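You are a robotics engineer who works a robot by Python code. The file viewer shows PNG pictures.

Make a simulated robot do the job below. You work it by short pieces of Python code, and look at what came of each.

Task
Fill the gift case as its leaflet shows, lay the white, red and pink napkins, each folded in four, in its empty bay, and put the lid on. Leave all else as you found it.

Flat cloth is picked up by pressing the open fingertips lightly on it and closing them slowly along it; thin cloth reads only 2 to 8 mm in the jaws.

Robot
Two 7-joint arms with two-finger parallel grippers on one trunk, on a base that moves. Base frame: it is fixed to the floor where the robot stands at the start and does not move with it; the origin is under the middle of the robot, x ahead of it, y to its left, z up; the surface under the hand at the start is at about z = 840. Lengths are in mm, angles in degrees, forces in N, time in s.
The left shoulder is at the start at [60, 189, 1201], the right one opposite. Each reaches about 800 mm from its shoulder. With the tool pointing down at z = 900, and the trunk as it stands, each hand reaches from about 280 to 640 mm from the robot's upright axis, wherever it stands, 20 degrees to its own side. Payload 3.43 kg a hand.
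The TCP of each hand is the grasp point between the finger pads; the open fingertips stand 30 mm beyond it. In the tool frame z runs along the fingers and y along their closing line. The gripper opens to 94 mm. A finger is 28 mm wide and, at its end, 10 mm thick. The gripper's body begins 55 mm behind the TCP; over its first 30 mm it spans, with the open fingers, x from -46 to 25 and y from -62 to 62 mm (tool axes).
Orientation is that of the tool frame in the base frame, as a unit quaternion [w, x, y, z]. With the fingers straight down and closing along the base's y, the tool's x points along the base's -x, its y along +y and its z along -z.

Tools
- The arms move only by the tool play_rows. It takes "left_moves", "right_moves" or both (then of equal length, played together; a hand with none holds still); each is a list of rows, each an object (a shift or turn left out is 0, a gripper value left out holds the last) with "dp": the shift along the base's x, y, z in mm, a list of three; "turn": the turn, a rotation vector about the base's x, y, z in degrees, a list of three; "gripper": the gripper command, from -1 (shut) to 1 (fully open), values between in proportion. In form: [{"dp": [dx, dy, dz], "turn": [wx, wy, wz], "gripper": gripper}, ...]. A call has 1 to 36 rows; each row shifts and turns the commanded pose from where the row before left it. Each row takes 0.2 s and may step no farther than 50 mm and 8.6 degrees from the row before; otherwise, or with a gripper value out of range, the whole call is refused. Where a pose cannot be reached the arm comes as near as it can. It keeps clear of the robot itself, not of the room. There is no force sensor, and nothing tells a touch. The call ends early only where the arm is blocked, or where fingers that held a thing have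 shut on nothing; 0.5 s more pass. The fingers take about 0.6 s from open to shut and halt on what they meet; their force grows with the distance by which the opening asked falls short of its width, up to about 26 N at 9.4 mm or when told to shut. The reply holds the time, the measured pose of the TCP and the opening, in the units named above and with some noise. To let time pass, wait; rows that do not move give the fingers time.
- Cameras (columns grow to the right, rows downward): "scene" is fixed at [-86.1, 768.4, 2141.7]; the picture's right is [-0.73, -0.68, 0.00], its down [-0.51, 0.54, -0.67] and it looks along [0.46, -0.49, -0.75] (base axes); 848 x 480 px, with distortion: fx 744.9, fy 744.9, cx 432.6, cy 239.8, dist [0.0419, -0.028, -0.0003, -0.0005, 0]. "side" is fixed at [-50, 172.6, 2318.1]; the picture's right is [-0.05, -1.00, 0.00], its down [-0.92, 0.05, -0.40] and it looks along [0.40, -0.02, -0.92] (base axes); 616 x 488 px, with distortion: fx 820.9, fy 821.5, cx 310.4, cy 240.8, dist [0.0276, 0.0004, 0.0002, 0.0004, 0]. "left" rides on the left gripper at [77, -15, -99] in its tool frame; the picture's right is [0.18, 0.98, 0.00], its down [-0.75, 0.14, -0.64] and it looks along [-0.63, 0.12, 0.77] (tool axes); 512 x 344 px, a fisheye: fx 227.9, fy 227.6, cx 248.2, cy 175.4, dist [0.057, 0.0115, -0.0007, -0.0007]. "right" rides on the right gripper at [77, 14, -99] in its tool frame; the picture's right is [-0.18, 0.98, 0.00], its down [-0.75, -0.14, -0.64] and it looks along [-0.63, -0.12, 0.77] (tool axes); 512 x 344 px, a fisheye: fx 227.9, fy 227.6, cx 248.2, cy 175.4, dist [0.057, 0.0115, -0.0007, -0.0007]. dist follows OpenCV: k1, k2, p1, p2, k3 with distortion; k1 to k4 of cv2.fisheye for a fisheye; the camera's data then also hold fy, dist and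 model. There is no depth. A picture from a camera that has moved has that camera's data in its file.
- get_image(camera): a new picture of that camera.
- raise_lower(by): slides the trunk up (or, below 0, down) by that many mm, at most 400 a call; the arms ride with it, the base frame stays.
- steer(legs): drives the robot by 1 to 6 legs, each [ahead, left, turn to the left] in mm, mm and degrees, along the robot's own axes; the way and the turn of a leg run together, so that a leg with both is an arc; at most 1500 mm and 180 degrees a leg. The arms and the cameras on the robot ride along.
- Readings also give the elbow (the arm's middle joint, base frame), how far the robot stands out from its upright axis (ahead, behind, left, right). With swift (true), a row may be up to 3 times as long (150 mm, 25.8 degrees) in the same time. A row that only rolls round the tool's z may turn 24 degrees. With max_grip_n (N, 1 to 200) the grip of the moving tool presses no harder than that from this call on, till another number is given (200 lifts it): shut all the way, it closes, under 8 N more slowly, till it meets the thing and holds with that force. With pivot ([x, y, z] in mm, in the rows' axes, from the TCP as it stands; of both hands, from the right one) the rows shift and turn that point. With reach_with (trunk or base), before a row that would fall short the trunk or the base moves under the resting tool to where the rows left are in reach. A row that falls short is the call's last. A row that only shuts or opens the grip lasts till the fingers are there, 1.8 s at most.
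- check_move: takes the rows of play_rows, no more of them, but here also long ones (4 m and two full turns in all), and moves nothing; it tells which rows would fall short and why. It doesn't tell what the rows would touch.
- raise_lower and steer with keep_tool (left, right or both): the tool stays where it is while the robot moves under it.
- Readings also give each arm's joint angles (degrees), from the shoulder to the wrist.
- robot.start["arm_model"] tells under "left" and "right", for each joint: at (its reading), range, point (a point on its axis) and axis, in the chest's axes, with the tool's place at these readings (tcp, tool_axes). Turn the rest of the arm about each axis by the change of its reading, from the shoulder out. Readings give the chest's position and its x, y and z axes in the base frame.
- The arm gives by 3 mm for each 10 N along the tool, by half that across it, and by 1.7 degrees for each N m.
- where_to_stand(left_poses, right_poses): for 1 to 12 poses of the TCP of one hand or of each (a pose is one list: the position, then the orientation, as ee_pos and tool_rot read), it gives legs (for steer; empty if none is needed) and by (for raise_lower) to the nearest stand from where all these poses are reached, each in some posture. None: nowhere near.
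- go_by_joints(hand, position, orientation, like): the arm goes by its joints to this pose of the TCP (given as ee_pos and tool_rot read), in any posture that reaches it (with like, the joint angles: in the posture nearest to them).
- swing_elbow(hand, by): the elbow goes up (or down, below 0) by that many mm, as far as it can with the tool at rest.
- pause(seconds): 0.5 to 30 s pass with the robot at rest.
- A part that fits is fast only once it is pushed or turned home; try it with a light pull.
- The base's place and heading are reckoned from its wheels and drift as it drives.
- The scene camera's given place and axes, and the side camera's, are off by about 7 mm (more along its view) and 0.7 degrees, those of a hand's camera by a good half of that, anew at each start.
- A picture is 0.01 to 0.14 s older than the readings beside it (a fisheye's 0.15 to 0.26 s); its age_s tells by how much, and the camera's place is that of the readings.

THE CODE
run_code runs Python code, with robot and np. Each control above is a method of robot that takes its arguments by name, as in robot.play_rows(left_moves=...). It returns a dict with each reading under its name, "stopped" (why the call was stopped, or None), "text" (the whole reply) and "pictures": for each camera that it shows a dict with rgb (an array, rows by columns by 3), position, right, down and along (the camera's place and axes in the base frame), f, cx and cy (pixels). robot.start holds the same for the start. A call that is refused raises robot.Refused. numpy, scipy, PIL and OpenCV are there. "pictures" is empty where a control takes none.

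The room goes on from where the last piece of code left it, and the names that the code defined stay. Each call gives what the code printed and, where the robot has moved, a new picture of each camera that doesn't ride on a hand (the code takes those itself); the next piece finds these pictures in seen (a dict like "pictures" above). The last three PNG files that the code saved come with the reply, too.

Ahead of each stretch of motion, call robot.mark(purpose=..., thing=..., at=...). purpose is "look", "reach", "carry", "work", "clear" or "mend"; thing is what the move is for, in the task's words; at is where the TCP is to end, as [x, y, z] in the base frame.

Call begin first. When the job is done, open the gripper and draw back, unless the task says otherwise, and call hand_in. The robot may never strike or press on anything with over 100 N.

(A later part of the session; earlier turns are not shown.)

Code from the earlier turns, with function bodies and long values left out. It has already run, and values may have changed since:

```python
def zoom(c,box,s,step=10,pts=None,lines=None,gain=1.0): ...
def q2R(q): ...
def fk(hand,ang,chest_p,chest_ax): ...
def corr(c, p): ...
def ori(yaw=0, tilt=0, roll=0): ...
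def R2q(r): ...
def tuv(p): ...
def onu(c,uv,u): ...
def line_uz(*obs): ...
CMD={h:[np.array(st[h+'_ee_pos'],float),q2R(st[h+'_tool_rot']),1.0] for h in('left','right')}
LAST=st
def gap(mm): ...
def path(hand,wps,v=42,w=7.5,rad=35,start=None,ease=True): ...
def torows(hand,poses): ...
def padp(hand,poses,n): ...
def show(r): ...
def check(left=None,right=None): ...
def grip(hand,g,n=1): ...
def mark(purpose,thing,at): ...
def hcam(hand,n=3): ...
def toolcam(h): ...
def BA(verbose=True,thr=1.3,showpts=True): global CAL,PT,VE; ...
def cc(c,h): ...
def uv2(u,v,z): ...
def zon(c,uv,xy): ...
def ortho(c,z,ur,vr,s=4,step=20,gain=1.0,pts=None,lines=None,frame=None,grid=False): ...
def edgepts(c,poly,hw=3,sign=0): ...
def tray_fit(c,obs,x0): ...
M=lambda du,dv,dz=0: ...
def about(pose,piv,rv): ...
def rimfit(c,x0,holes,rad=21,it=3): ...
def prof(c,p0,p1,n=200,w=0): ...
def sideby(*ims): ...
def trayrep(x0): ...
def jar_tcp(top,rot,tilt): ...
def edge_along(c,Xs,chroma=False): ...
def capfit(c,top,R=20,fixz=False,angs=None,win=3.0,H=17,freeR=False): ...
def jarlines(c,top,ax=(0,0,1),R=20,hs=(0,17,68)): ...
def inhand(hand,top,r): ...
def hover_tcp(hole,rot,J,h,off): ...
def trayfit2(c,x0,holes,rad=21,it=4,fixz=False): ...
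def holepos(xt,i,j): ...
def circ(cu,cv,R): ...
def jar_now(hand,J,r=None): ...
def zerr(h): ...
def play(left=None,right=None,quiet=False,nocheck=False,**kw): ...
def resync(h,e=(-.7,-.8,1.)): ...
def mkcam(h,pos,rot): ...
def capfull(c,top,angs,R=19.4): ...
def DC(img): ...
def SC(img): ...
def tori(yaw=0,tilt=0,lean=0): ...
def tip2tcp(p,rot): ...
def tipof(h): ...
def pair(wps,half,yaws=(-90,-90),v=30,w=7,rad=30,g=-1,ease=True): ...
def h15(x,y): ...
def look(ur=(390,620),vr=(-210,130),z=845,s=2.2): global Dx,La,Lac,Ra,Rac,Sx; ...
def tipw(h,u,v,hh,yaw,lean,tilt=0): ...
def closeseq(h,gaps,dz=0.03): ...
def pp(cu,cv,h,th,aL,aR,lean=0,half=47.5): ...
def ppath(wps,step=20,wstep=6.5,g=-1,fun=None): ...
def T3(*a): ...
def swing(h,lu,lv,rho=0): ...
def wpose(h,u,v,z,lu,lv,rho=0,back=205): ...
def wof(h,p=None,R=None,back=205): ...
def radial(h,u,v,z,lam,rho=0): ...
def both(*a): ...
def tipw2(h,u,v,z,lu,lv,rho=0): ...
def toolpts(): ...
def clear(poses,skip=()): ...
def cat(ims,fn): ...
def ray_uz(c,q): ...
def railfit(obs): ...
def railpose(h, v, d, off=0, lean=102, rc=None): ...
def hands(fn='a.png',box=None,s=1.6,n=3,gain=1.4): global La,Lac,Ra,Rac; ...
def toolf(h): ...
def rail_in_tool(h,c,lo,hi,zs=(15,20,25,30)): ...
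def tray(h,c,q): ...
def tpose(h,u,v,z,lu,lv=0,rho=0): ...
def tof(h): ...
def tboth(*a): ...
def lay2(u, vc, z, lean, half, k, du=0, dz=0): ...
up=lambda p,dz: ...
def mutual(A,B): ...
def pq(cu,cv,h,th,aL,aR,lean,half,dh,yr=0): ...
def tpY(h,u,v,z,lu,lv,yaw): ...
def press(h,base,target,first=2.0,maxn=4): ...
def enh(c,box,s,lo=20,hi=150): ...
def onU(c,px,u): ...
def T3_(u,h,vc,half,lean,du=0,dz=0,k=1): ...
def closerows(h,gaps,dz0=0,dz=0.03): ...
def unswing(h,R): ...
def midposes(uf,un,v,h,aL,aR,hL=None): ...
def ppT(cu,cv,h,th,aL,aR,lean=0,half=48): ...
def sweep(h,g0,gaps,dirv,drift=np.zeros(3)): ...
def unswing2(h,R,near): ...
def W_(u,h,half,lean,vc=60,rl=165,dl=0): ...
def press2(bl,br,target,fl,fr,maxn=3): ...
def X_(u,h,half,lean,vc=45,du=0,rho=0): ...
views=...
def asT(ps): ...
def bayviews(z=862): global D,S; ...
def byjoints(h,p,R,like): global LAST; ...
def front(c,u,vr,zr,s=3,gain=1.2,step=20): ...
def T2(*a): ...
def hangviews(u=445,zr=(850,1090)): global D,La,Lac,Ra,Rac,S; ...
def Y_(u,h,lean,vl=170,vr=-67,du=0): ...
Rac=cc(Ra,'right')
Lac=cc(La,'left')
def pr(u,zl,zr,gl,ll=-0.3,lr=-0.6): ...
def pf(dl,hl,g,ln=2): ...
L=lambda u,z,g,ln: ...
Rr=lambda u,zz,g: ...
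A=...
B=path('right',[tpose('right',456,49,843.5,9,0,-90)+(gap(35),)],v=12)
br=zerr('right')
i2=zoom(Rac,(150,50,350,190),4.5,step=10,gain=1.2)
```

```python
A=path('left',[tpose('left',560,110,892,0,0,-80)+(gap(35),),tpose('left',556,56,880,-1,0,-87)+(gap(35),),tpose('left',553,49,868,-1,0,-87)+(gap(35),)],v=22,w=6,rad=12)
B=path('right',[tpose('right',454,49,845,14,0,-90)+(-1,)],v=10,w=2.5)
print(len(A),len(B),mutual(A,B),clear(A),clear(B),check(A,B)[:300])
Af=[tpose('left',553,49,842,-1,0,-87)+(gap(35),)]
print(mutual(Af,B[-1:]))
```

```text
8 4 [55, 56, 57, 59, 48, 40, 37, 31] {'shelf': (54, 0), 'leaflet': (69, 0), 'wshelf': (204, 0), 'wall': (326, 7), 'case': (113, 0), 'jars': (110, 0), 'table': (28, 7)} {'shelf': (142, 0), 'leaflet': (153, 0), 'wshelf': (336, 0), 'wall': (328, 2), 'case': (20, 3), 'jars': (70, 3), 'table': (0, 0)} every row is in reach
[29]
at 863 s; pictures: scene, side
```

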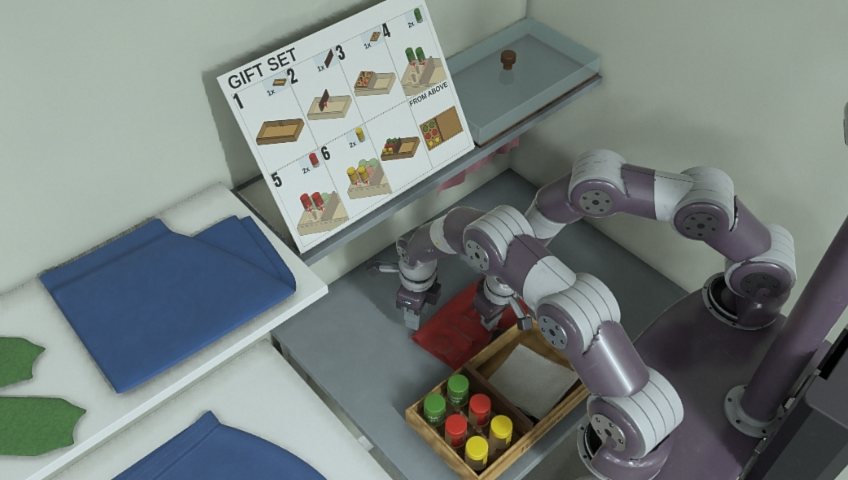

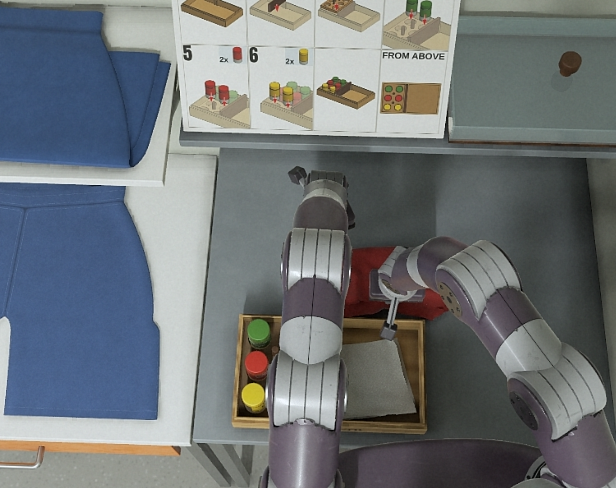

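```python
mark('reach','red napkin',Af[0][0])
r=play(A,B,max_grip_n=25)
views((400,650),(-130,230),845)
```

```text
left [556.   -2.4 898.1] err [ 0.3 -0.1  0.1] [-0.1  0.  -0.1] gap 34.2 J [-21.1, 67.5, 11.9, 52.7, 0.3, 48.7, -161.5] elb [347.8, 78.1, 1261.2]
right [448.7   6.9 874.7] err [-0.7 -0.6  0.6] [-0.   0.1  0.1] gap 3.0 J [-30.7, 40.4, 40.7, 78.4, -42.4, 12.3, 76.9] elb [288.1, -54.0, 1315.9]
t 864.7 chest [2.7, 0.3, 1204.6] stopped None
at 865 s; pictures: scene, side, a.png, b.png, c.png
```

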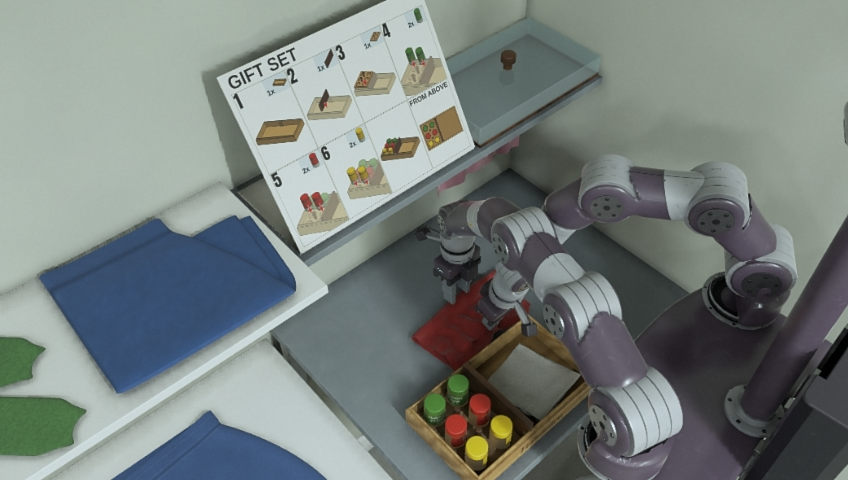

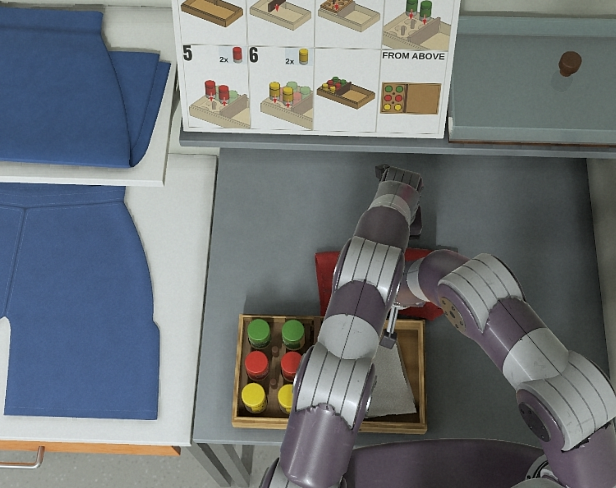

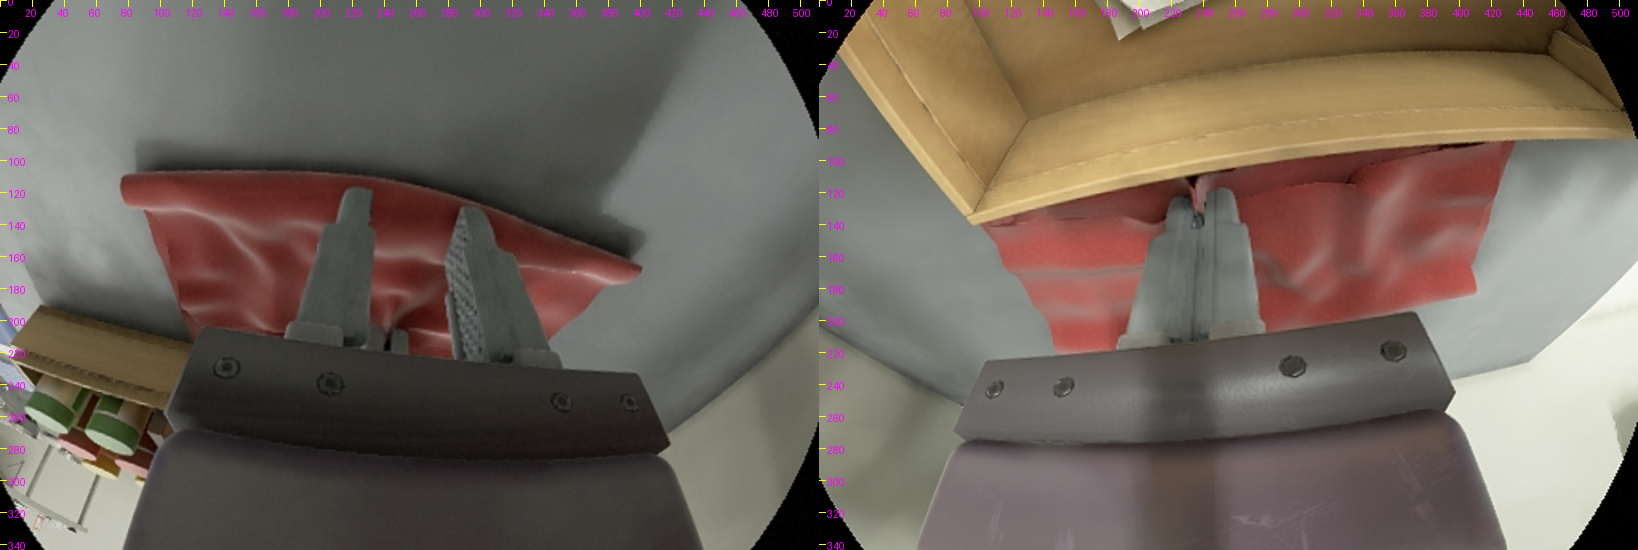

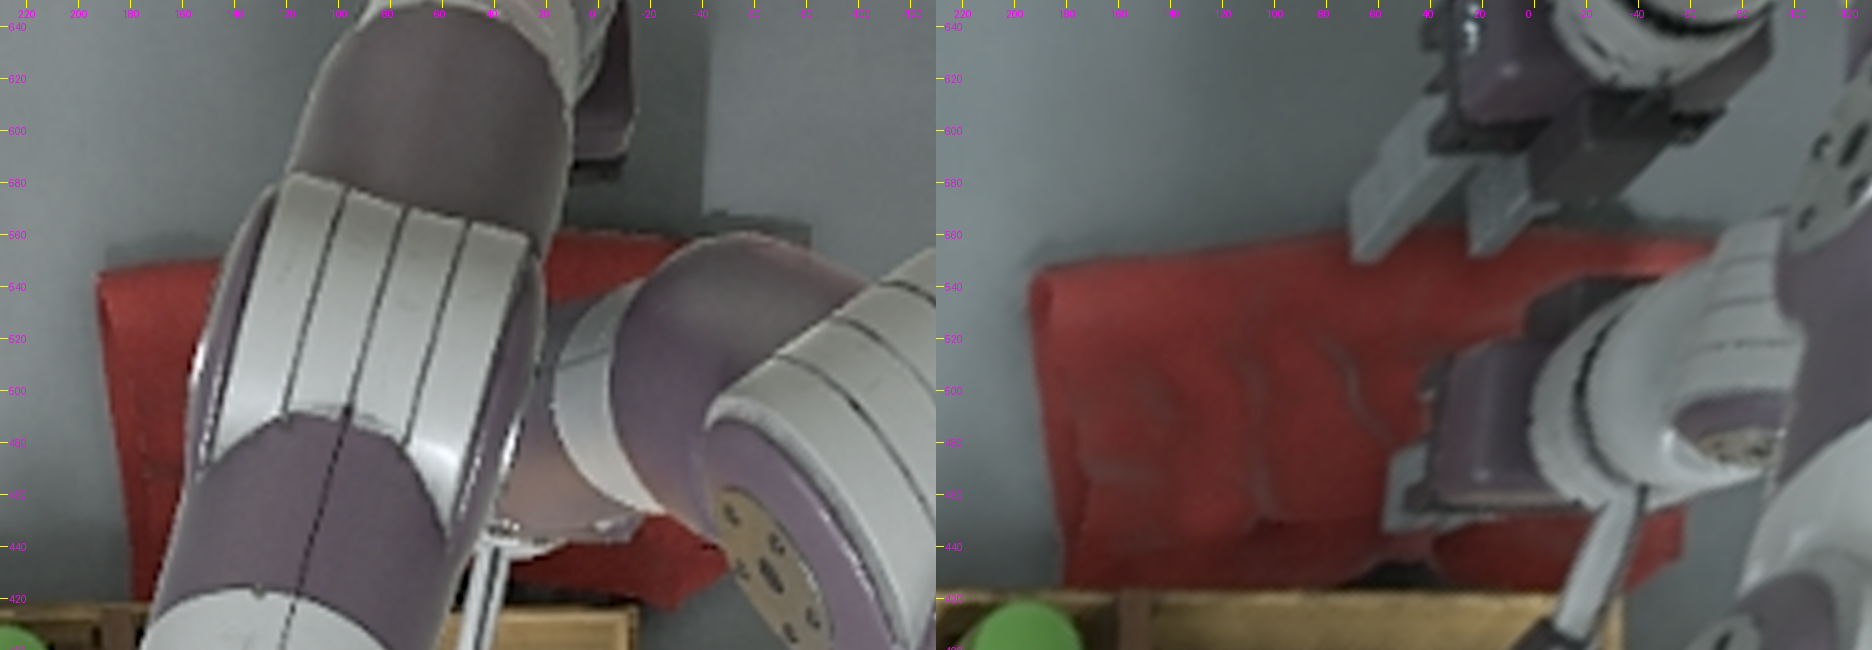

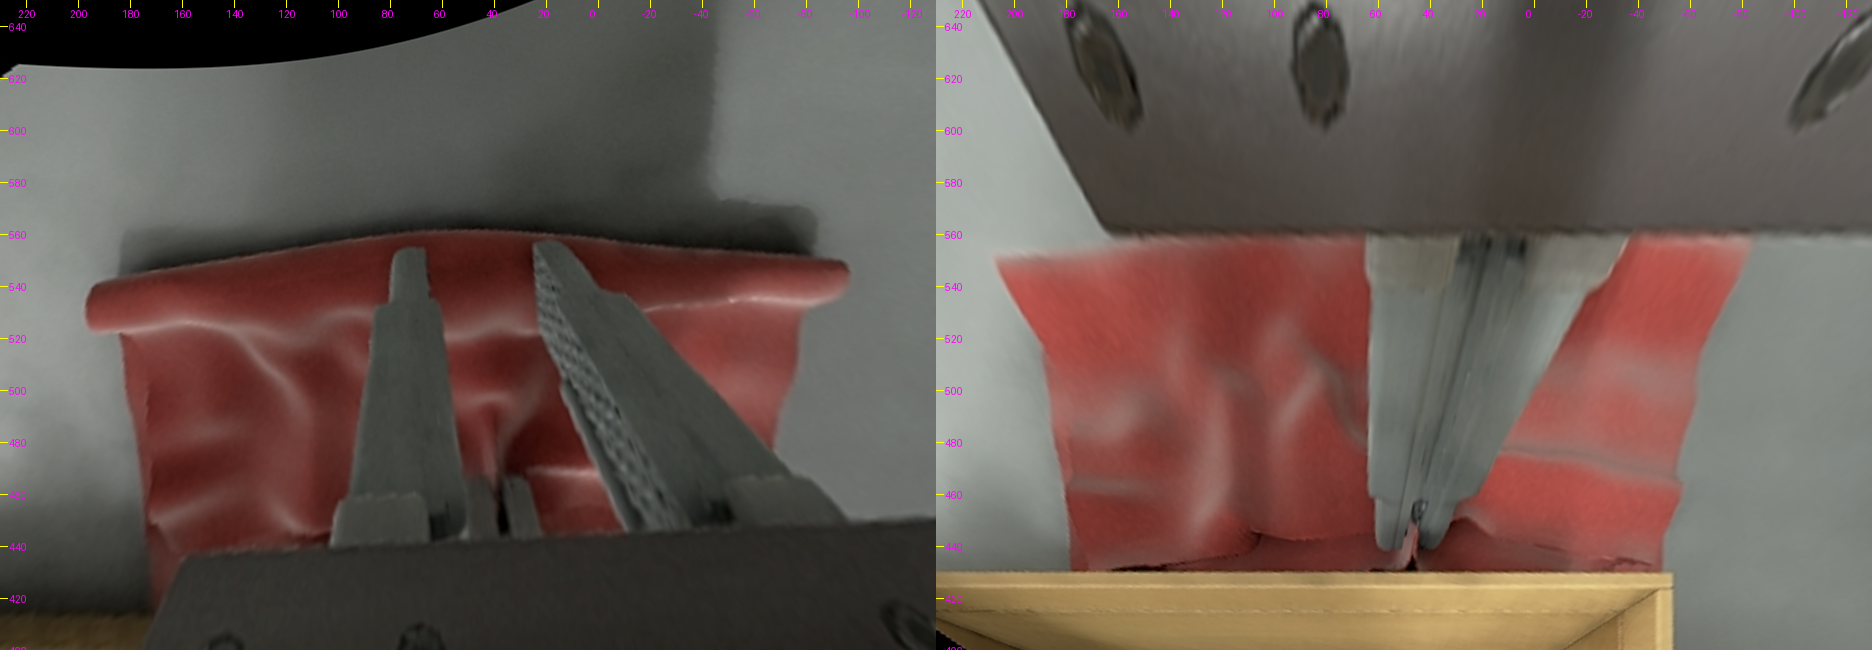

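```python
A=path('left',[tpose('left',552,44,846.5,-1,0,-87)+(gap(35),)],v=10)
print(mutual(A,[CMD['right']]),check(A,None)[:100])
r=play(A,None,max_grip_n=25,quiet=True)
bl=zerr('left'); print(bl)
press('left',bl,1.7,first=3.6,maxn=3)
r=play(closerows('left',[31,27,23,19]),None,max_grip_n=25)
hands('a.png'); cat([zoom(Lac,(150,70,370,220),4.5,step=10,gain=1.5)],'a.png')
```

```text
[30, 28, 27, 28] every row is in reach
2.50456914530821
Traceback (most recent call last):
  File "code376", line 5, in <module>
    press('left',bl,1.7,first=3.6,maxn=3)
    ~~~~~^^^^^^^^^^^^^^^^^^^^^^^^^^^^^^^^
  File "code161", line 6, in press
    play(row if h=='left' else None,row if h=='right' else None,quiet=True,max_grip_n=25)
    ~~~~^^^^^^^^^^^^^^^^^^^^^^^^^^^^^^^^^^^^^^^^^^^^^^^^^^^^^^^^^^^^^^^^^^^^^^^^^^^^^^^^^
  File "code51", line 7, in play
    if 'every row' not in t: raise RuntimeError(t)
                             ^^^^^^^^^^^^^^^^^^^^^
RuntimeError: left hand would fall short: row 1 (row 1: the arm would meet the other arm; short by 4.0 mm and 0.0 degrees; the last pose is in reach with the trunk moved by -50.0 mm; with reach_with the robot looks for a place from which the rows are in reach)
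at 866 s; pictures: scene, side
```

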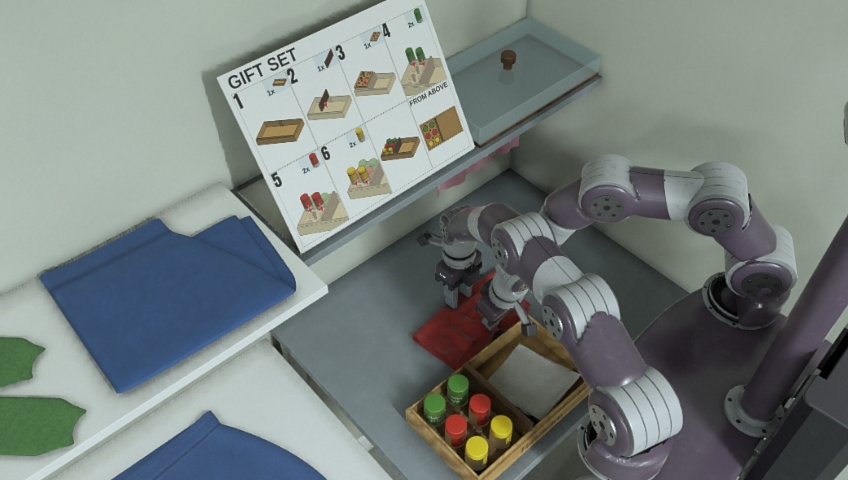

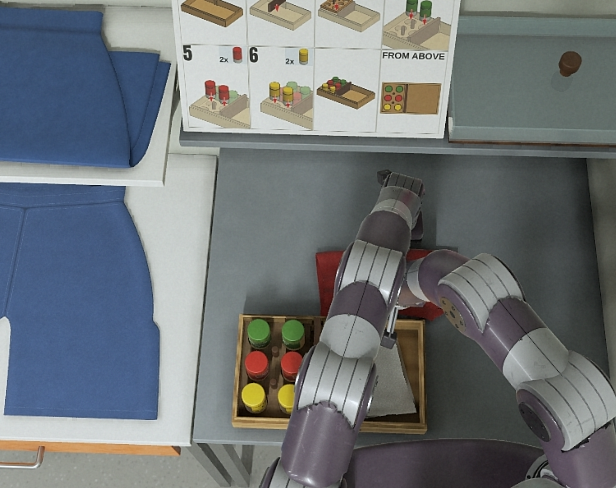

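```python
show(LAST)
B=path('right',[tpose('right',454,49,846,14,9,-90)+(-1,)],v=10,w=4)
print(check(None,B)[:200],clear(B),mutual([CMD['left']],B))
r=play(None,B,max_grip_n=25)
print(zerr('left'))
print(check([tpose('left',552,44,841,-1,0,-87)+(gap(35),)],None)[:300])
```

```text
left [555.   -7.1 879. ] err [0.8 0.1 2.5] [-0.1  0.   0. ] gap 34.2 J [-21.6, 70.7, 11.7, 50.6, 0.4, 48.0, -161.1] elb [350.1, 73.9, 1243.9]
right [448.6   6.8 874.7] err [-0.8 -0.7  0.6] [-0.   0.1  0.1] gap 3.0 J [-30.7, 40.4, 40.7, 78.4, -42.4, 12.3, 76.9] elb [288.1, -54.0, 1315.9]
t 865.7 chest [2.7, 0.2, 1204.6] stopped None
every row is in reach {'shelf': (155, 1), 'leaflet': (165, 0), 'wshelf': (346, 0), 'wall': (300, 3), 'case': (20, 3), 'jars': (72, 0), 'table': (0, 1)} [28, 29, 31, 32]
left [554.7  -7.2 879.1] err [0.5 0.  2.6] [-0.1  0.   0. ] gap 34.2 J [-21.5, 70.6, 11.7, 50.6, 0.4, 47.9, -161.1] elb [350.0, 74.0, 1244.9]
right [448.    2.3 875.9] err [-1.  -0.6  1.2] [ 0.1  0.  -0. ] gap 3.0 J [-26.2, 39.1, 40.3, 84.2, -40.9, -0.5, 72.4] elb [295.9, -72.9, 1323.0]
t 867.0 chest [2.5, 0.0, 1204.7] stopped None
2.6045691453082327
every row is in reach
at 867 s; pictures: scene, side
```

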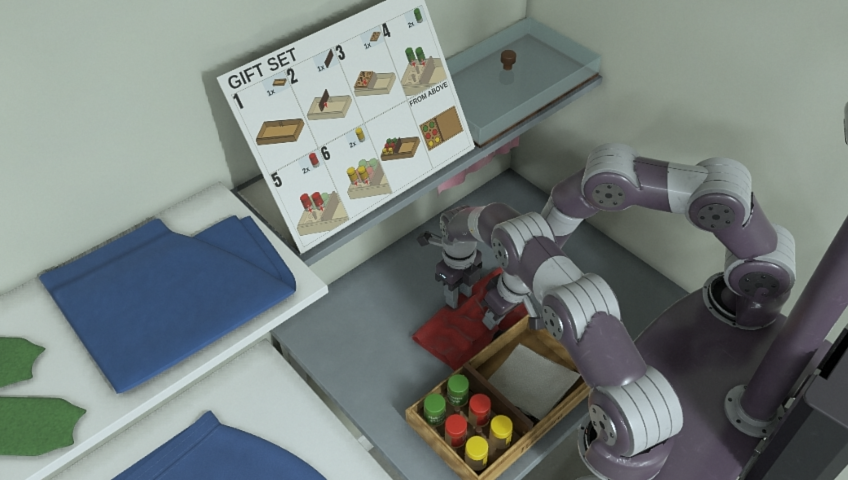

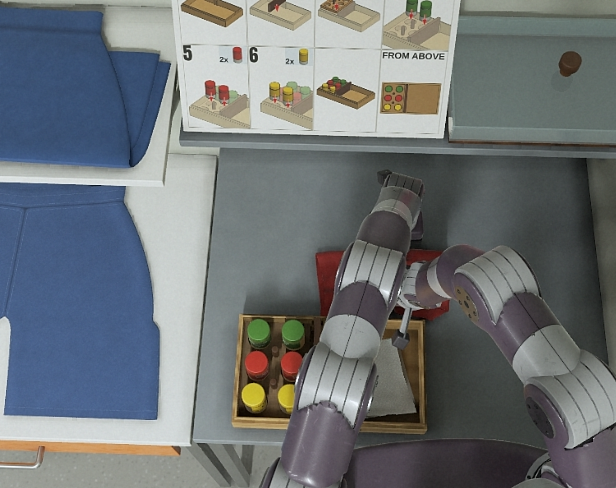

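```python
hands('a.png'); cat([zoom(Lac,(150,70,370,220),4.5,step=10,gain=1.5)],'a.png')
```

```text
at 867 s; pictures: a.png
```

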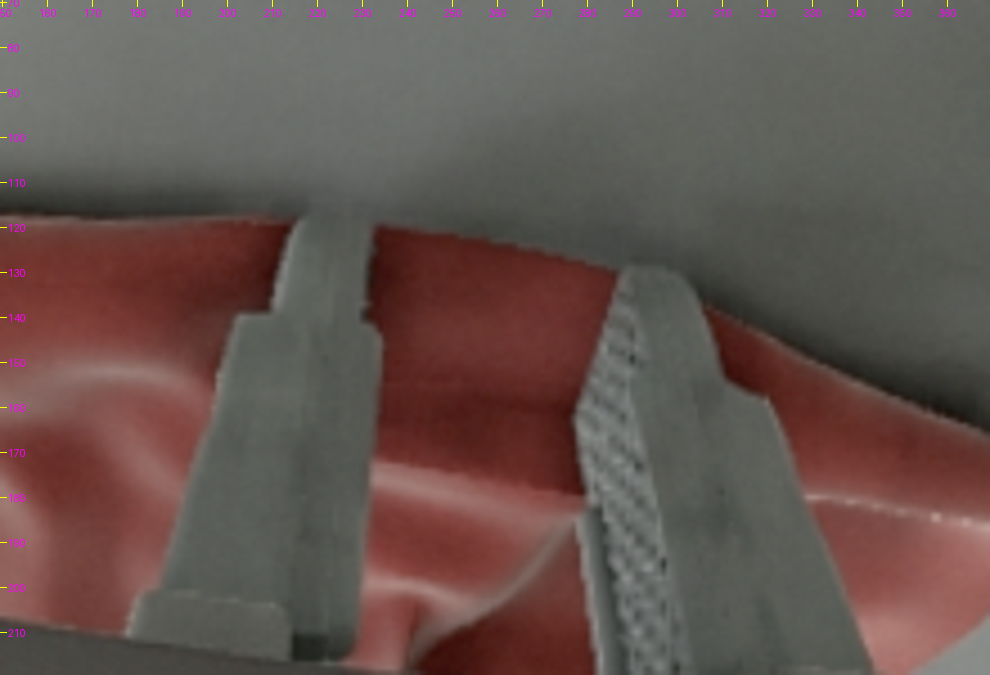

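```python
A=[tpose('left',554,44,846.5,-1,0,-87)+(gap(35),),tpose('left',557,44,845,-1,0,-87)+(gap(35),),tpose('left',558,44,843.3,-1,0,-87)+(gap(35),)]
r=play(A,None,max_grip_n=25)
hands('a.png'); cat([zoom(Lac,(150,70,370,220),4.5,step=10,gain=1.5)],'a.png')
```

```text
left [560.6  -7.4 875.5] err [0.4 0.4 2.2] [-0.1  0.1  0. ] gap 34.2 J [-21.4, 73.0, 10.4, 48.2, 0.4, 49.4, -161.2] elb [352.1, 75.0, 1235.0]
right [448.3   2.4 875.4] err [-0.7 -0.5  0.7] [-0.1  0.  -0. ] gap 3.0 J [-26.2, 39.3, 40.2, 84.2, -40.9, -0.5, 72.4] elb [295.9, -72.9, 1323.0]
t 867.9 chest [2.8, 0.0, 1204.7] stopped None
at 868 s; pictures: scene, side, a.png
```

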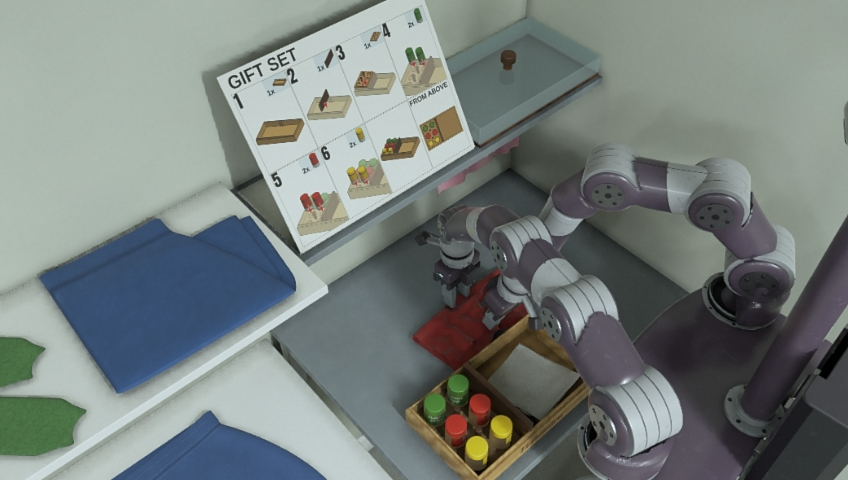

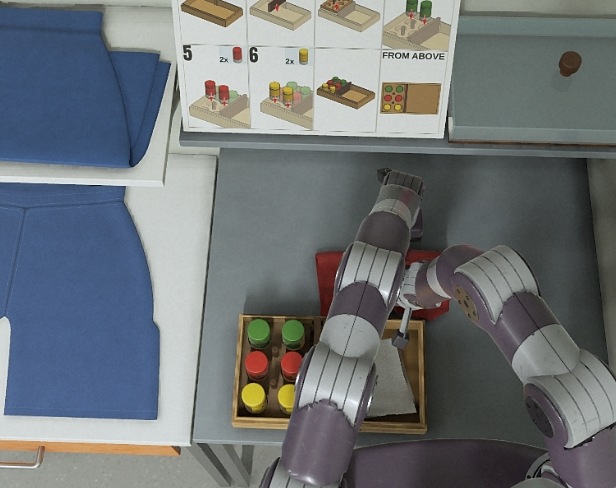

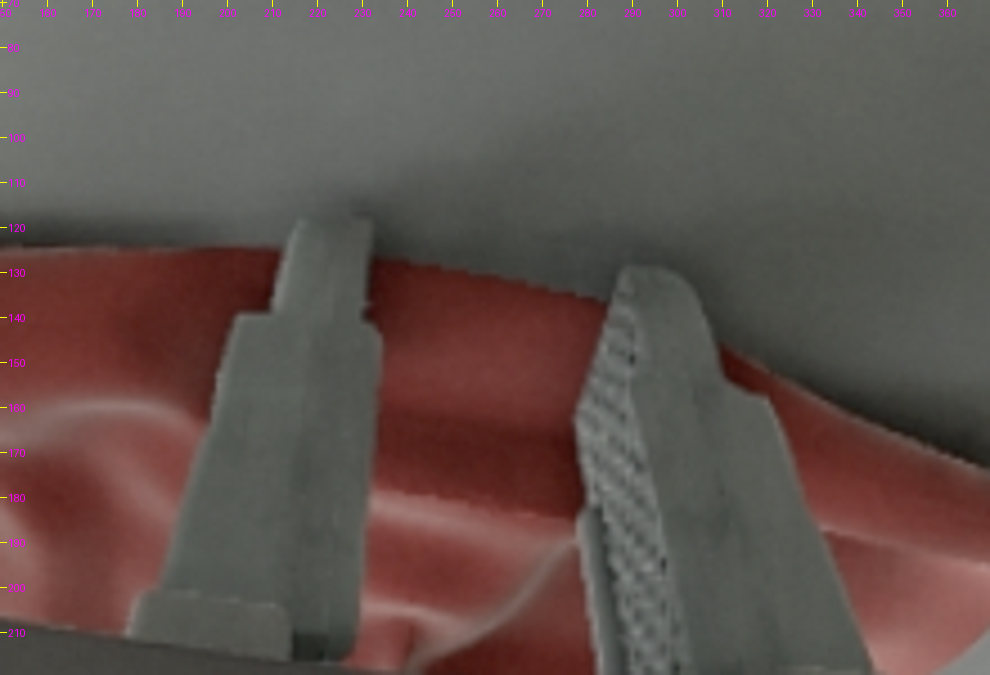

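```python
A=[tpose('left',554,44,843.3,-1,0,-87)+(gap(35),)]
r=play(A,None,max_grip_n=25,quiet=True); bl=zerr('left'); print(bl, LAST['left_ee_pos'])
press('left',bl,1.6,first=2.6,maxn=3)
r=play(closerows('left',[31,27,23,19]),None,max_grip_n=25)
hands('a.png'); cat([zoom(Lac,(150,70,370,220),4.5,step=10,gain=1.5)],'a.png')
```

```text
2.404569145308301 [556.4, -7.3, 875.7]
left cmd 870.7 rep 874.4 over 1.3
left [556.6  -7.  874.4] err [0.4 0.4 3.8] [-0.2  0.   0. ] gap 19.4 J [-21.5, 71.9, 11.3, 49.5, 0.5, 48.1, -161.1] elb [351.1, 74.0, 1238.9]
right [448.1   2.3 875.4] err [-0.9 -0.6  0.7] [ 0.1  0.  -0. ] gap 3.0 J [-26.2, 39.4, 40.1, 84.2, -40.9, -0.5, 72.4] elb [295.9, -72.9, 1323.0]
t 875.8 chest [2.3, -0.1, 1204.7] stopped None
at 876 s; pictures: scene, side, a.png
```

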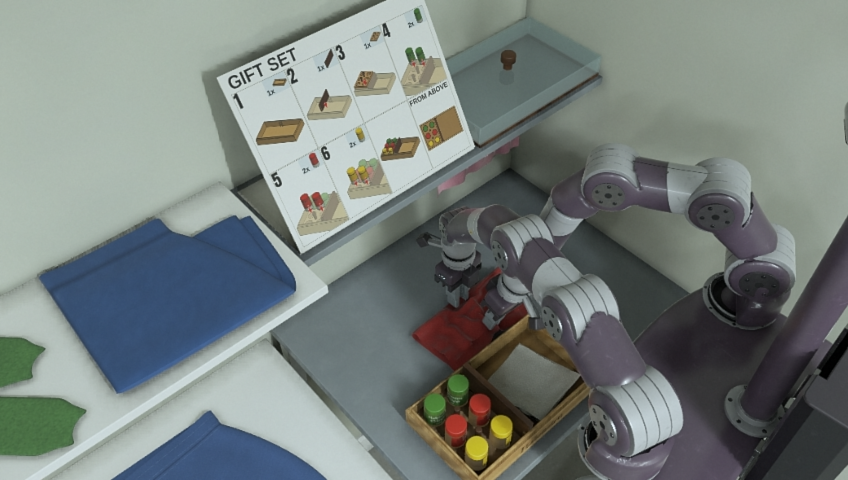

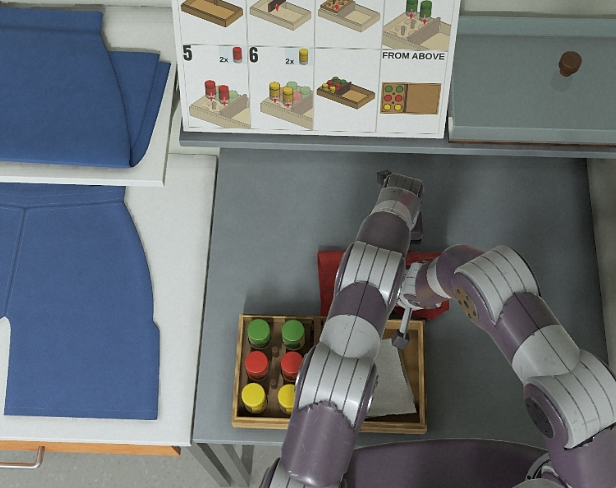

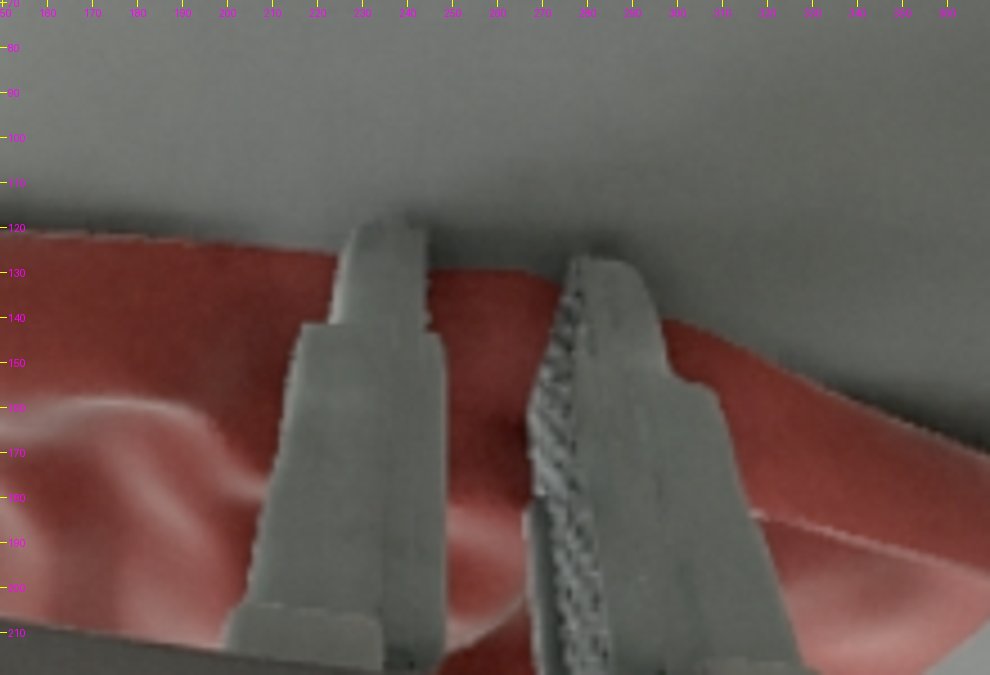

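```python
r=play(closerows('left',[19,15.5,12],dz0=-0.7),None,max_grip_n=25)
hands('a.png'); cat([zoom(Lac,(150,70,370,220),4.5,step=10,gain=1.5)],'a.png')
```

```text
left [556.7  -7.4 874.3] err [0.5 0.  4.5] [-0.2  0.   0.1] gap 12.5 J [-21.4, 72.1, 11.2, 49.3, 0.6, 48.3, -161.2] elb [350.9, 74.1, 1238.1]
right [448.    2.4 875.4] err [-1.  -0.5  0.7] [ 0.1  0.  -0. ] gap 3.0 J [-26.2, 39.4, 40.0, 84.2, -40.9, -0.5, 72.4] elb [295.9, -72.9, 1323.0]
t 877.0 chest [2.0, 0.0, 1204.7] stopped None
at 877 s; pictures: scene, side, a.png
```

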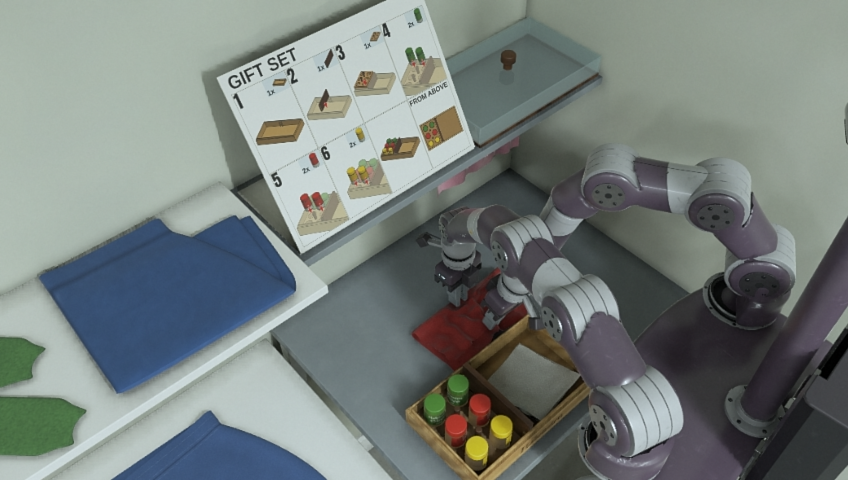

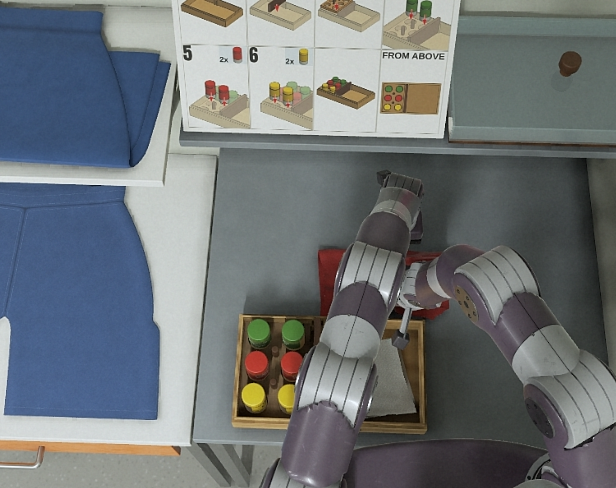

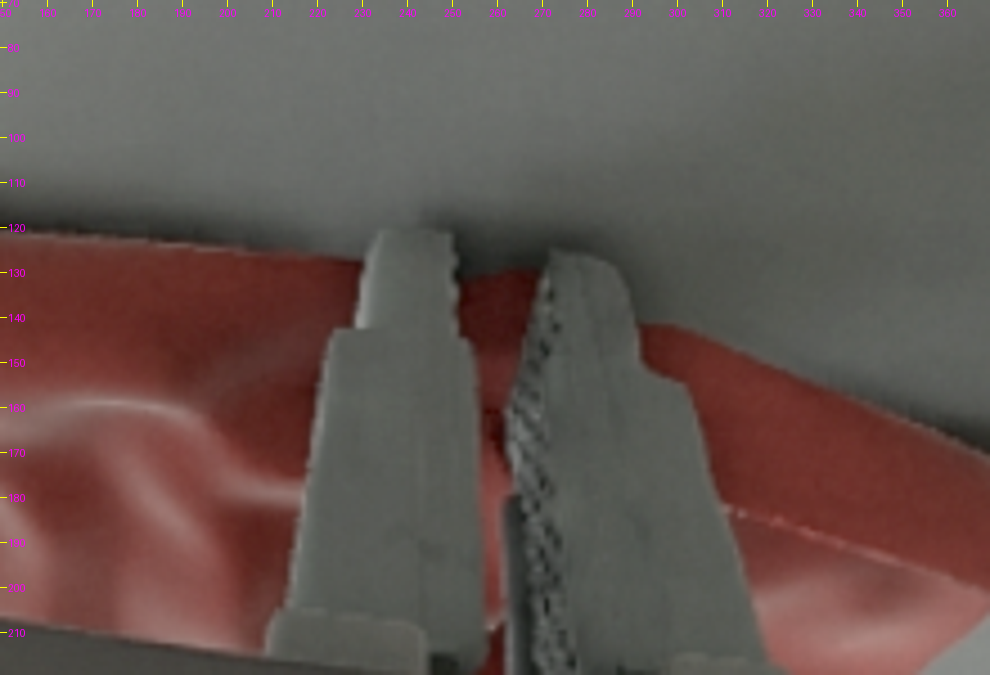

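```python
r=play(closerows('left',[-1,-1,-1],dz0=0.2),None,max_grip_n=25)
hands('a.png'); cat([zoom(Lac,(150,70,370,220),4.5,step=10,gain=1.5)],'a.png')
```

```text
left [557.   -7.6 874.4] err [ 0.8 -0.2  4.4] [-0.2  0.2  0.1] gap 1.4 J [-21.4, 72.2, 11.1, 49.1, 0.7, 48.4, -161.3] elb [351.1, 75.0, 1237.0]
right [448.    2.3 875.5] err [-1.  -0.6  0.8] [ 0.1  0.  -0. ] gap 3.0 J [-26.2, 39.4, 40.0, 84.2, -40.9, -0.5, 72.4] elb [295.9, -72.9, 1323.0]
t 878.1 chest [2.0, 0.0, 1204.7] stopped None
at 878 s; pictures: scene, side, a.png
```

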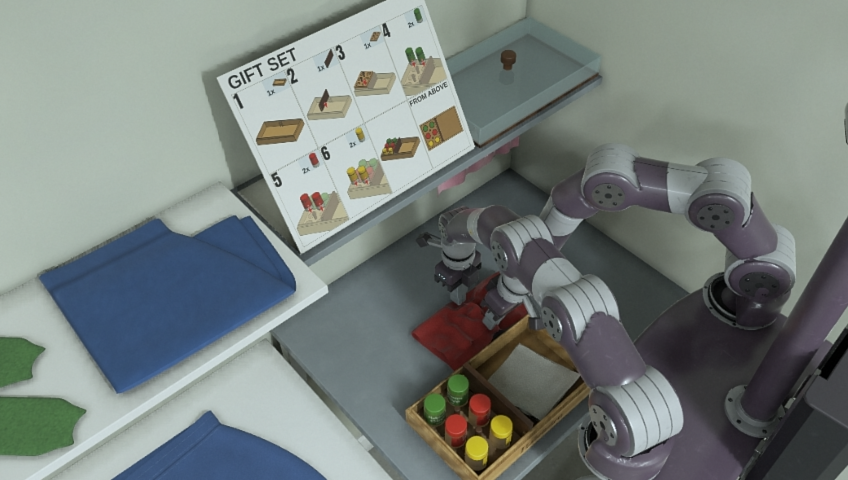

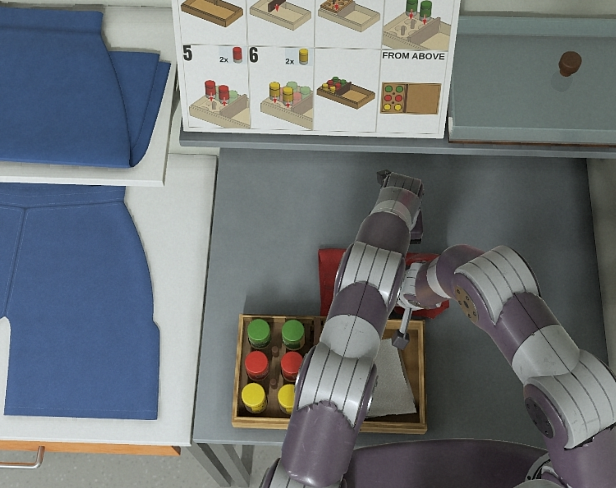

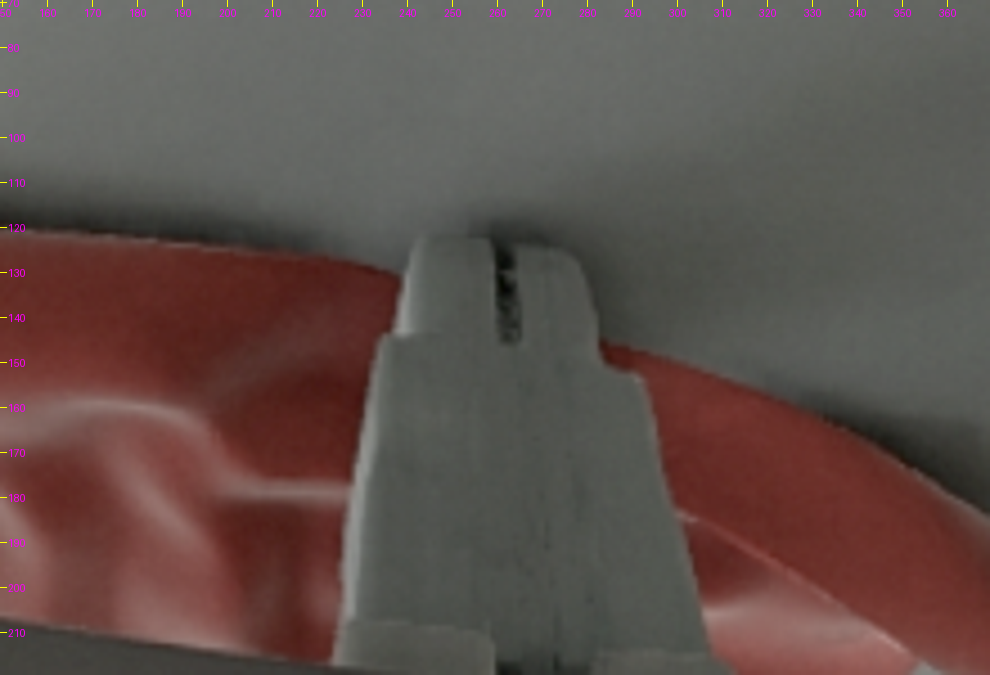

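```python
for a in [(503,48,51,0,-1,15,0,49),(497,55,75,10,-1,15,8,49),(488,58,108,25,-1,13,15,49),(475,66,136,52,-1,13,14,49),(450,88,156,90,-1,12,11,49)]:
    print(np.round(asT(ppT(*a)),1))
w0=tuple(tof('left'))+tuple(tof('right')); print(np.round(w0,1))
w1=(553,45,856,-1,0,-87, 454,49,856,14.5,9,-90)
w2=(552,46,884,-1,0,-87, 454,50,881,15,8,-90)
A,B=ppath([w0,w1,w2],step=9,fun=tboth)
print(len(A),mutual(A,B),clear(A),clear(B),check(A,B)[:300])
```

```text
[553.   48.  894.5  -1.    0.  -90.  453.   52.  891.   15.    0.  -90. ]
[546.3  63.5 918.5   7.   -0.2 -80.  447.7  50.5 915.   22.8   2.6 -79.8]
[533.4  78.7 951.5  14.1  -0.4 -65.1 442.6  41.3 948.   26.7   5.7 -64.3]
[506.2 104.6 979.5  13.4  -0.8 -38.1 443.8  31.4 976.   21.9  10.5 -36.7]
[451.  137.  999.5  11.   -1.   -0.1 449.   43.  996.   10.8  12.1   1.2]
[554.  44. 840.  -1.   0. -87. 454.  49. 846.  14.   9. -90.]
7 [32, 33, 34, 33, 33, 32, 32] {'shelf': (69, 6), 'leaflet': (84, 6), 'wshelf': (318, 6), 'wall': (321, 0), 'case': (105, 0), 'jars': (138, 0), 'table': (2, 0)} {'shelf': (139, 6), 'leaflet': (147, 6), 'wshelf': (363, 6), 'wall': (300, 0), 'case': (20, 0), 'jars': (84, 0), 'table': (1, 0)} every row is in reach
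at 878 s; pictures: scene, side
```

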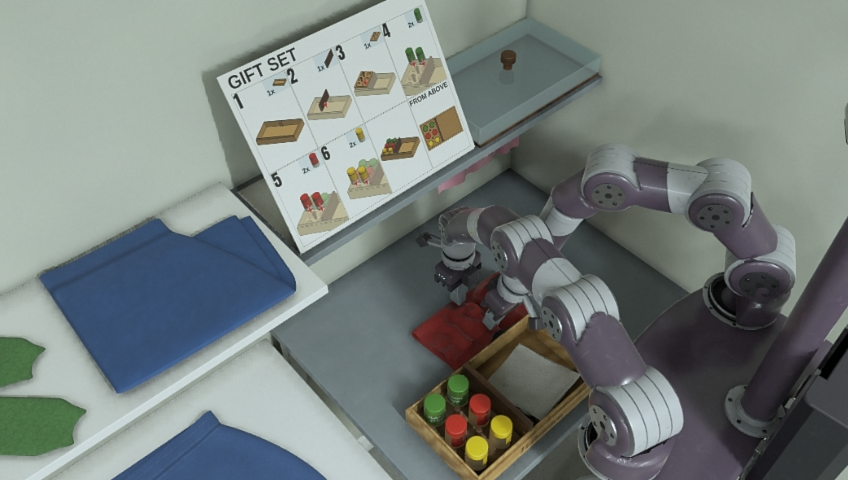

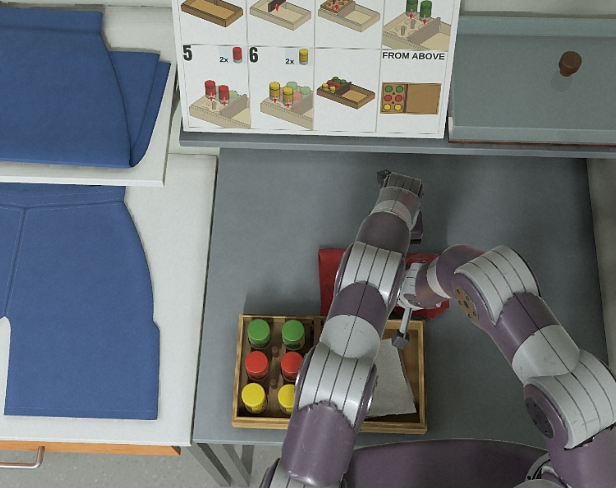

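```python
mark('work','red napkin',A[-1][0])
try: r=play(A,B,max_grip_n=25)
except Exception as e: print('EXC',e)
views((400,650),(-130,230),850)
```

```text
left [554.7  -4.6 916.3] err [0.3 0.6 2.3] [-0.2  0.2  0.1] gap 1.4 J [-21.2, 64.7, 12.2, 54.4, 0.6, 49.6, -161.4] elb [345.0, 78.1, 1274.9]
right [448.3   3.8 909.9] err [-0.3 -0.7  0.2] [0.  0.  0.2] gap 2.9 J [-27.1, 35.1, 36.1, 90.3, -40.0, 1.9, 72.0] elb [284.9, -74.0, 1353.1]
t 880.0 chest [2.7, 0.1, 1204.7] stopped None
at 880 s; pictures: scene, side, a.png, b.png, c.png
```

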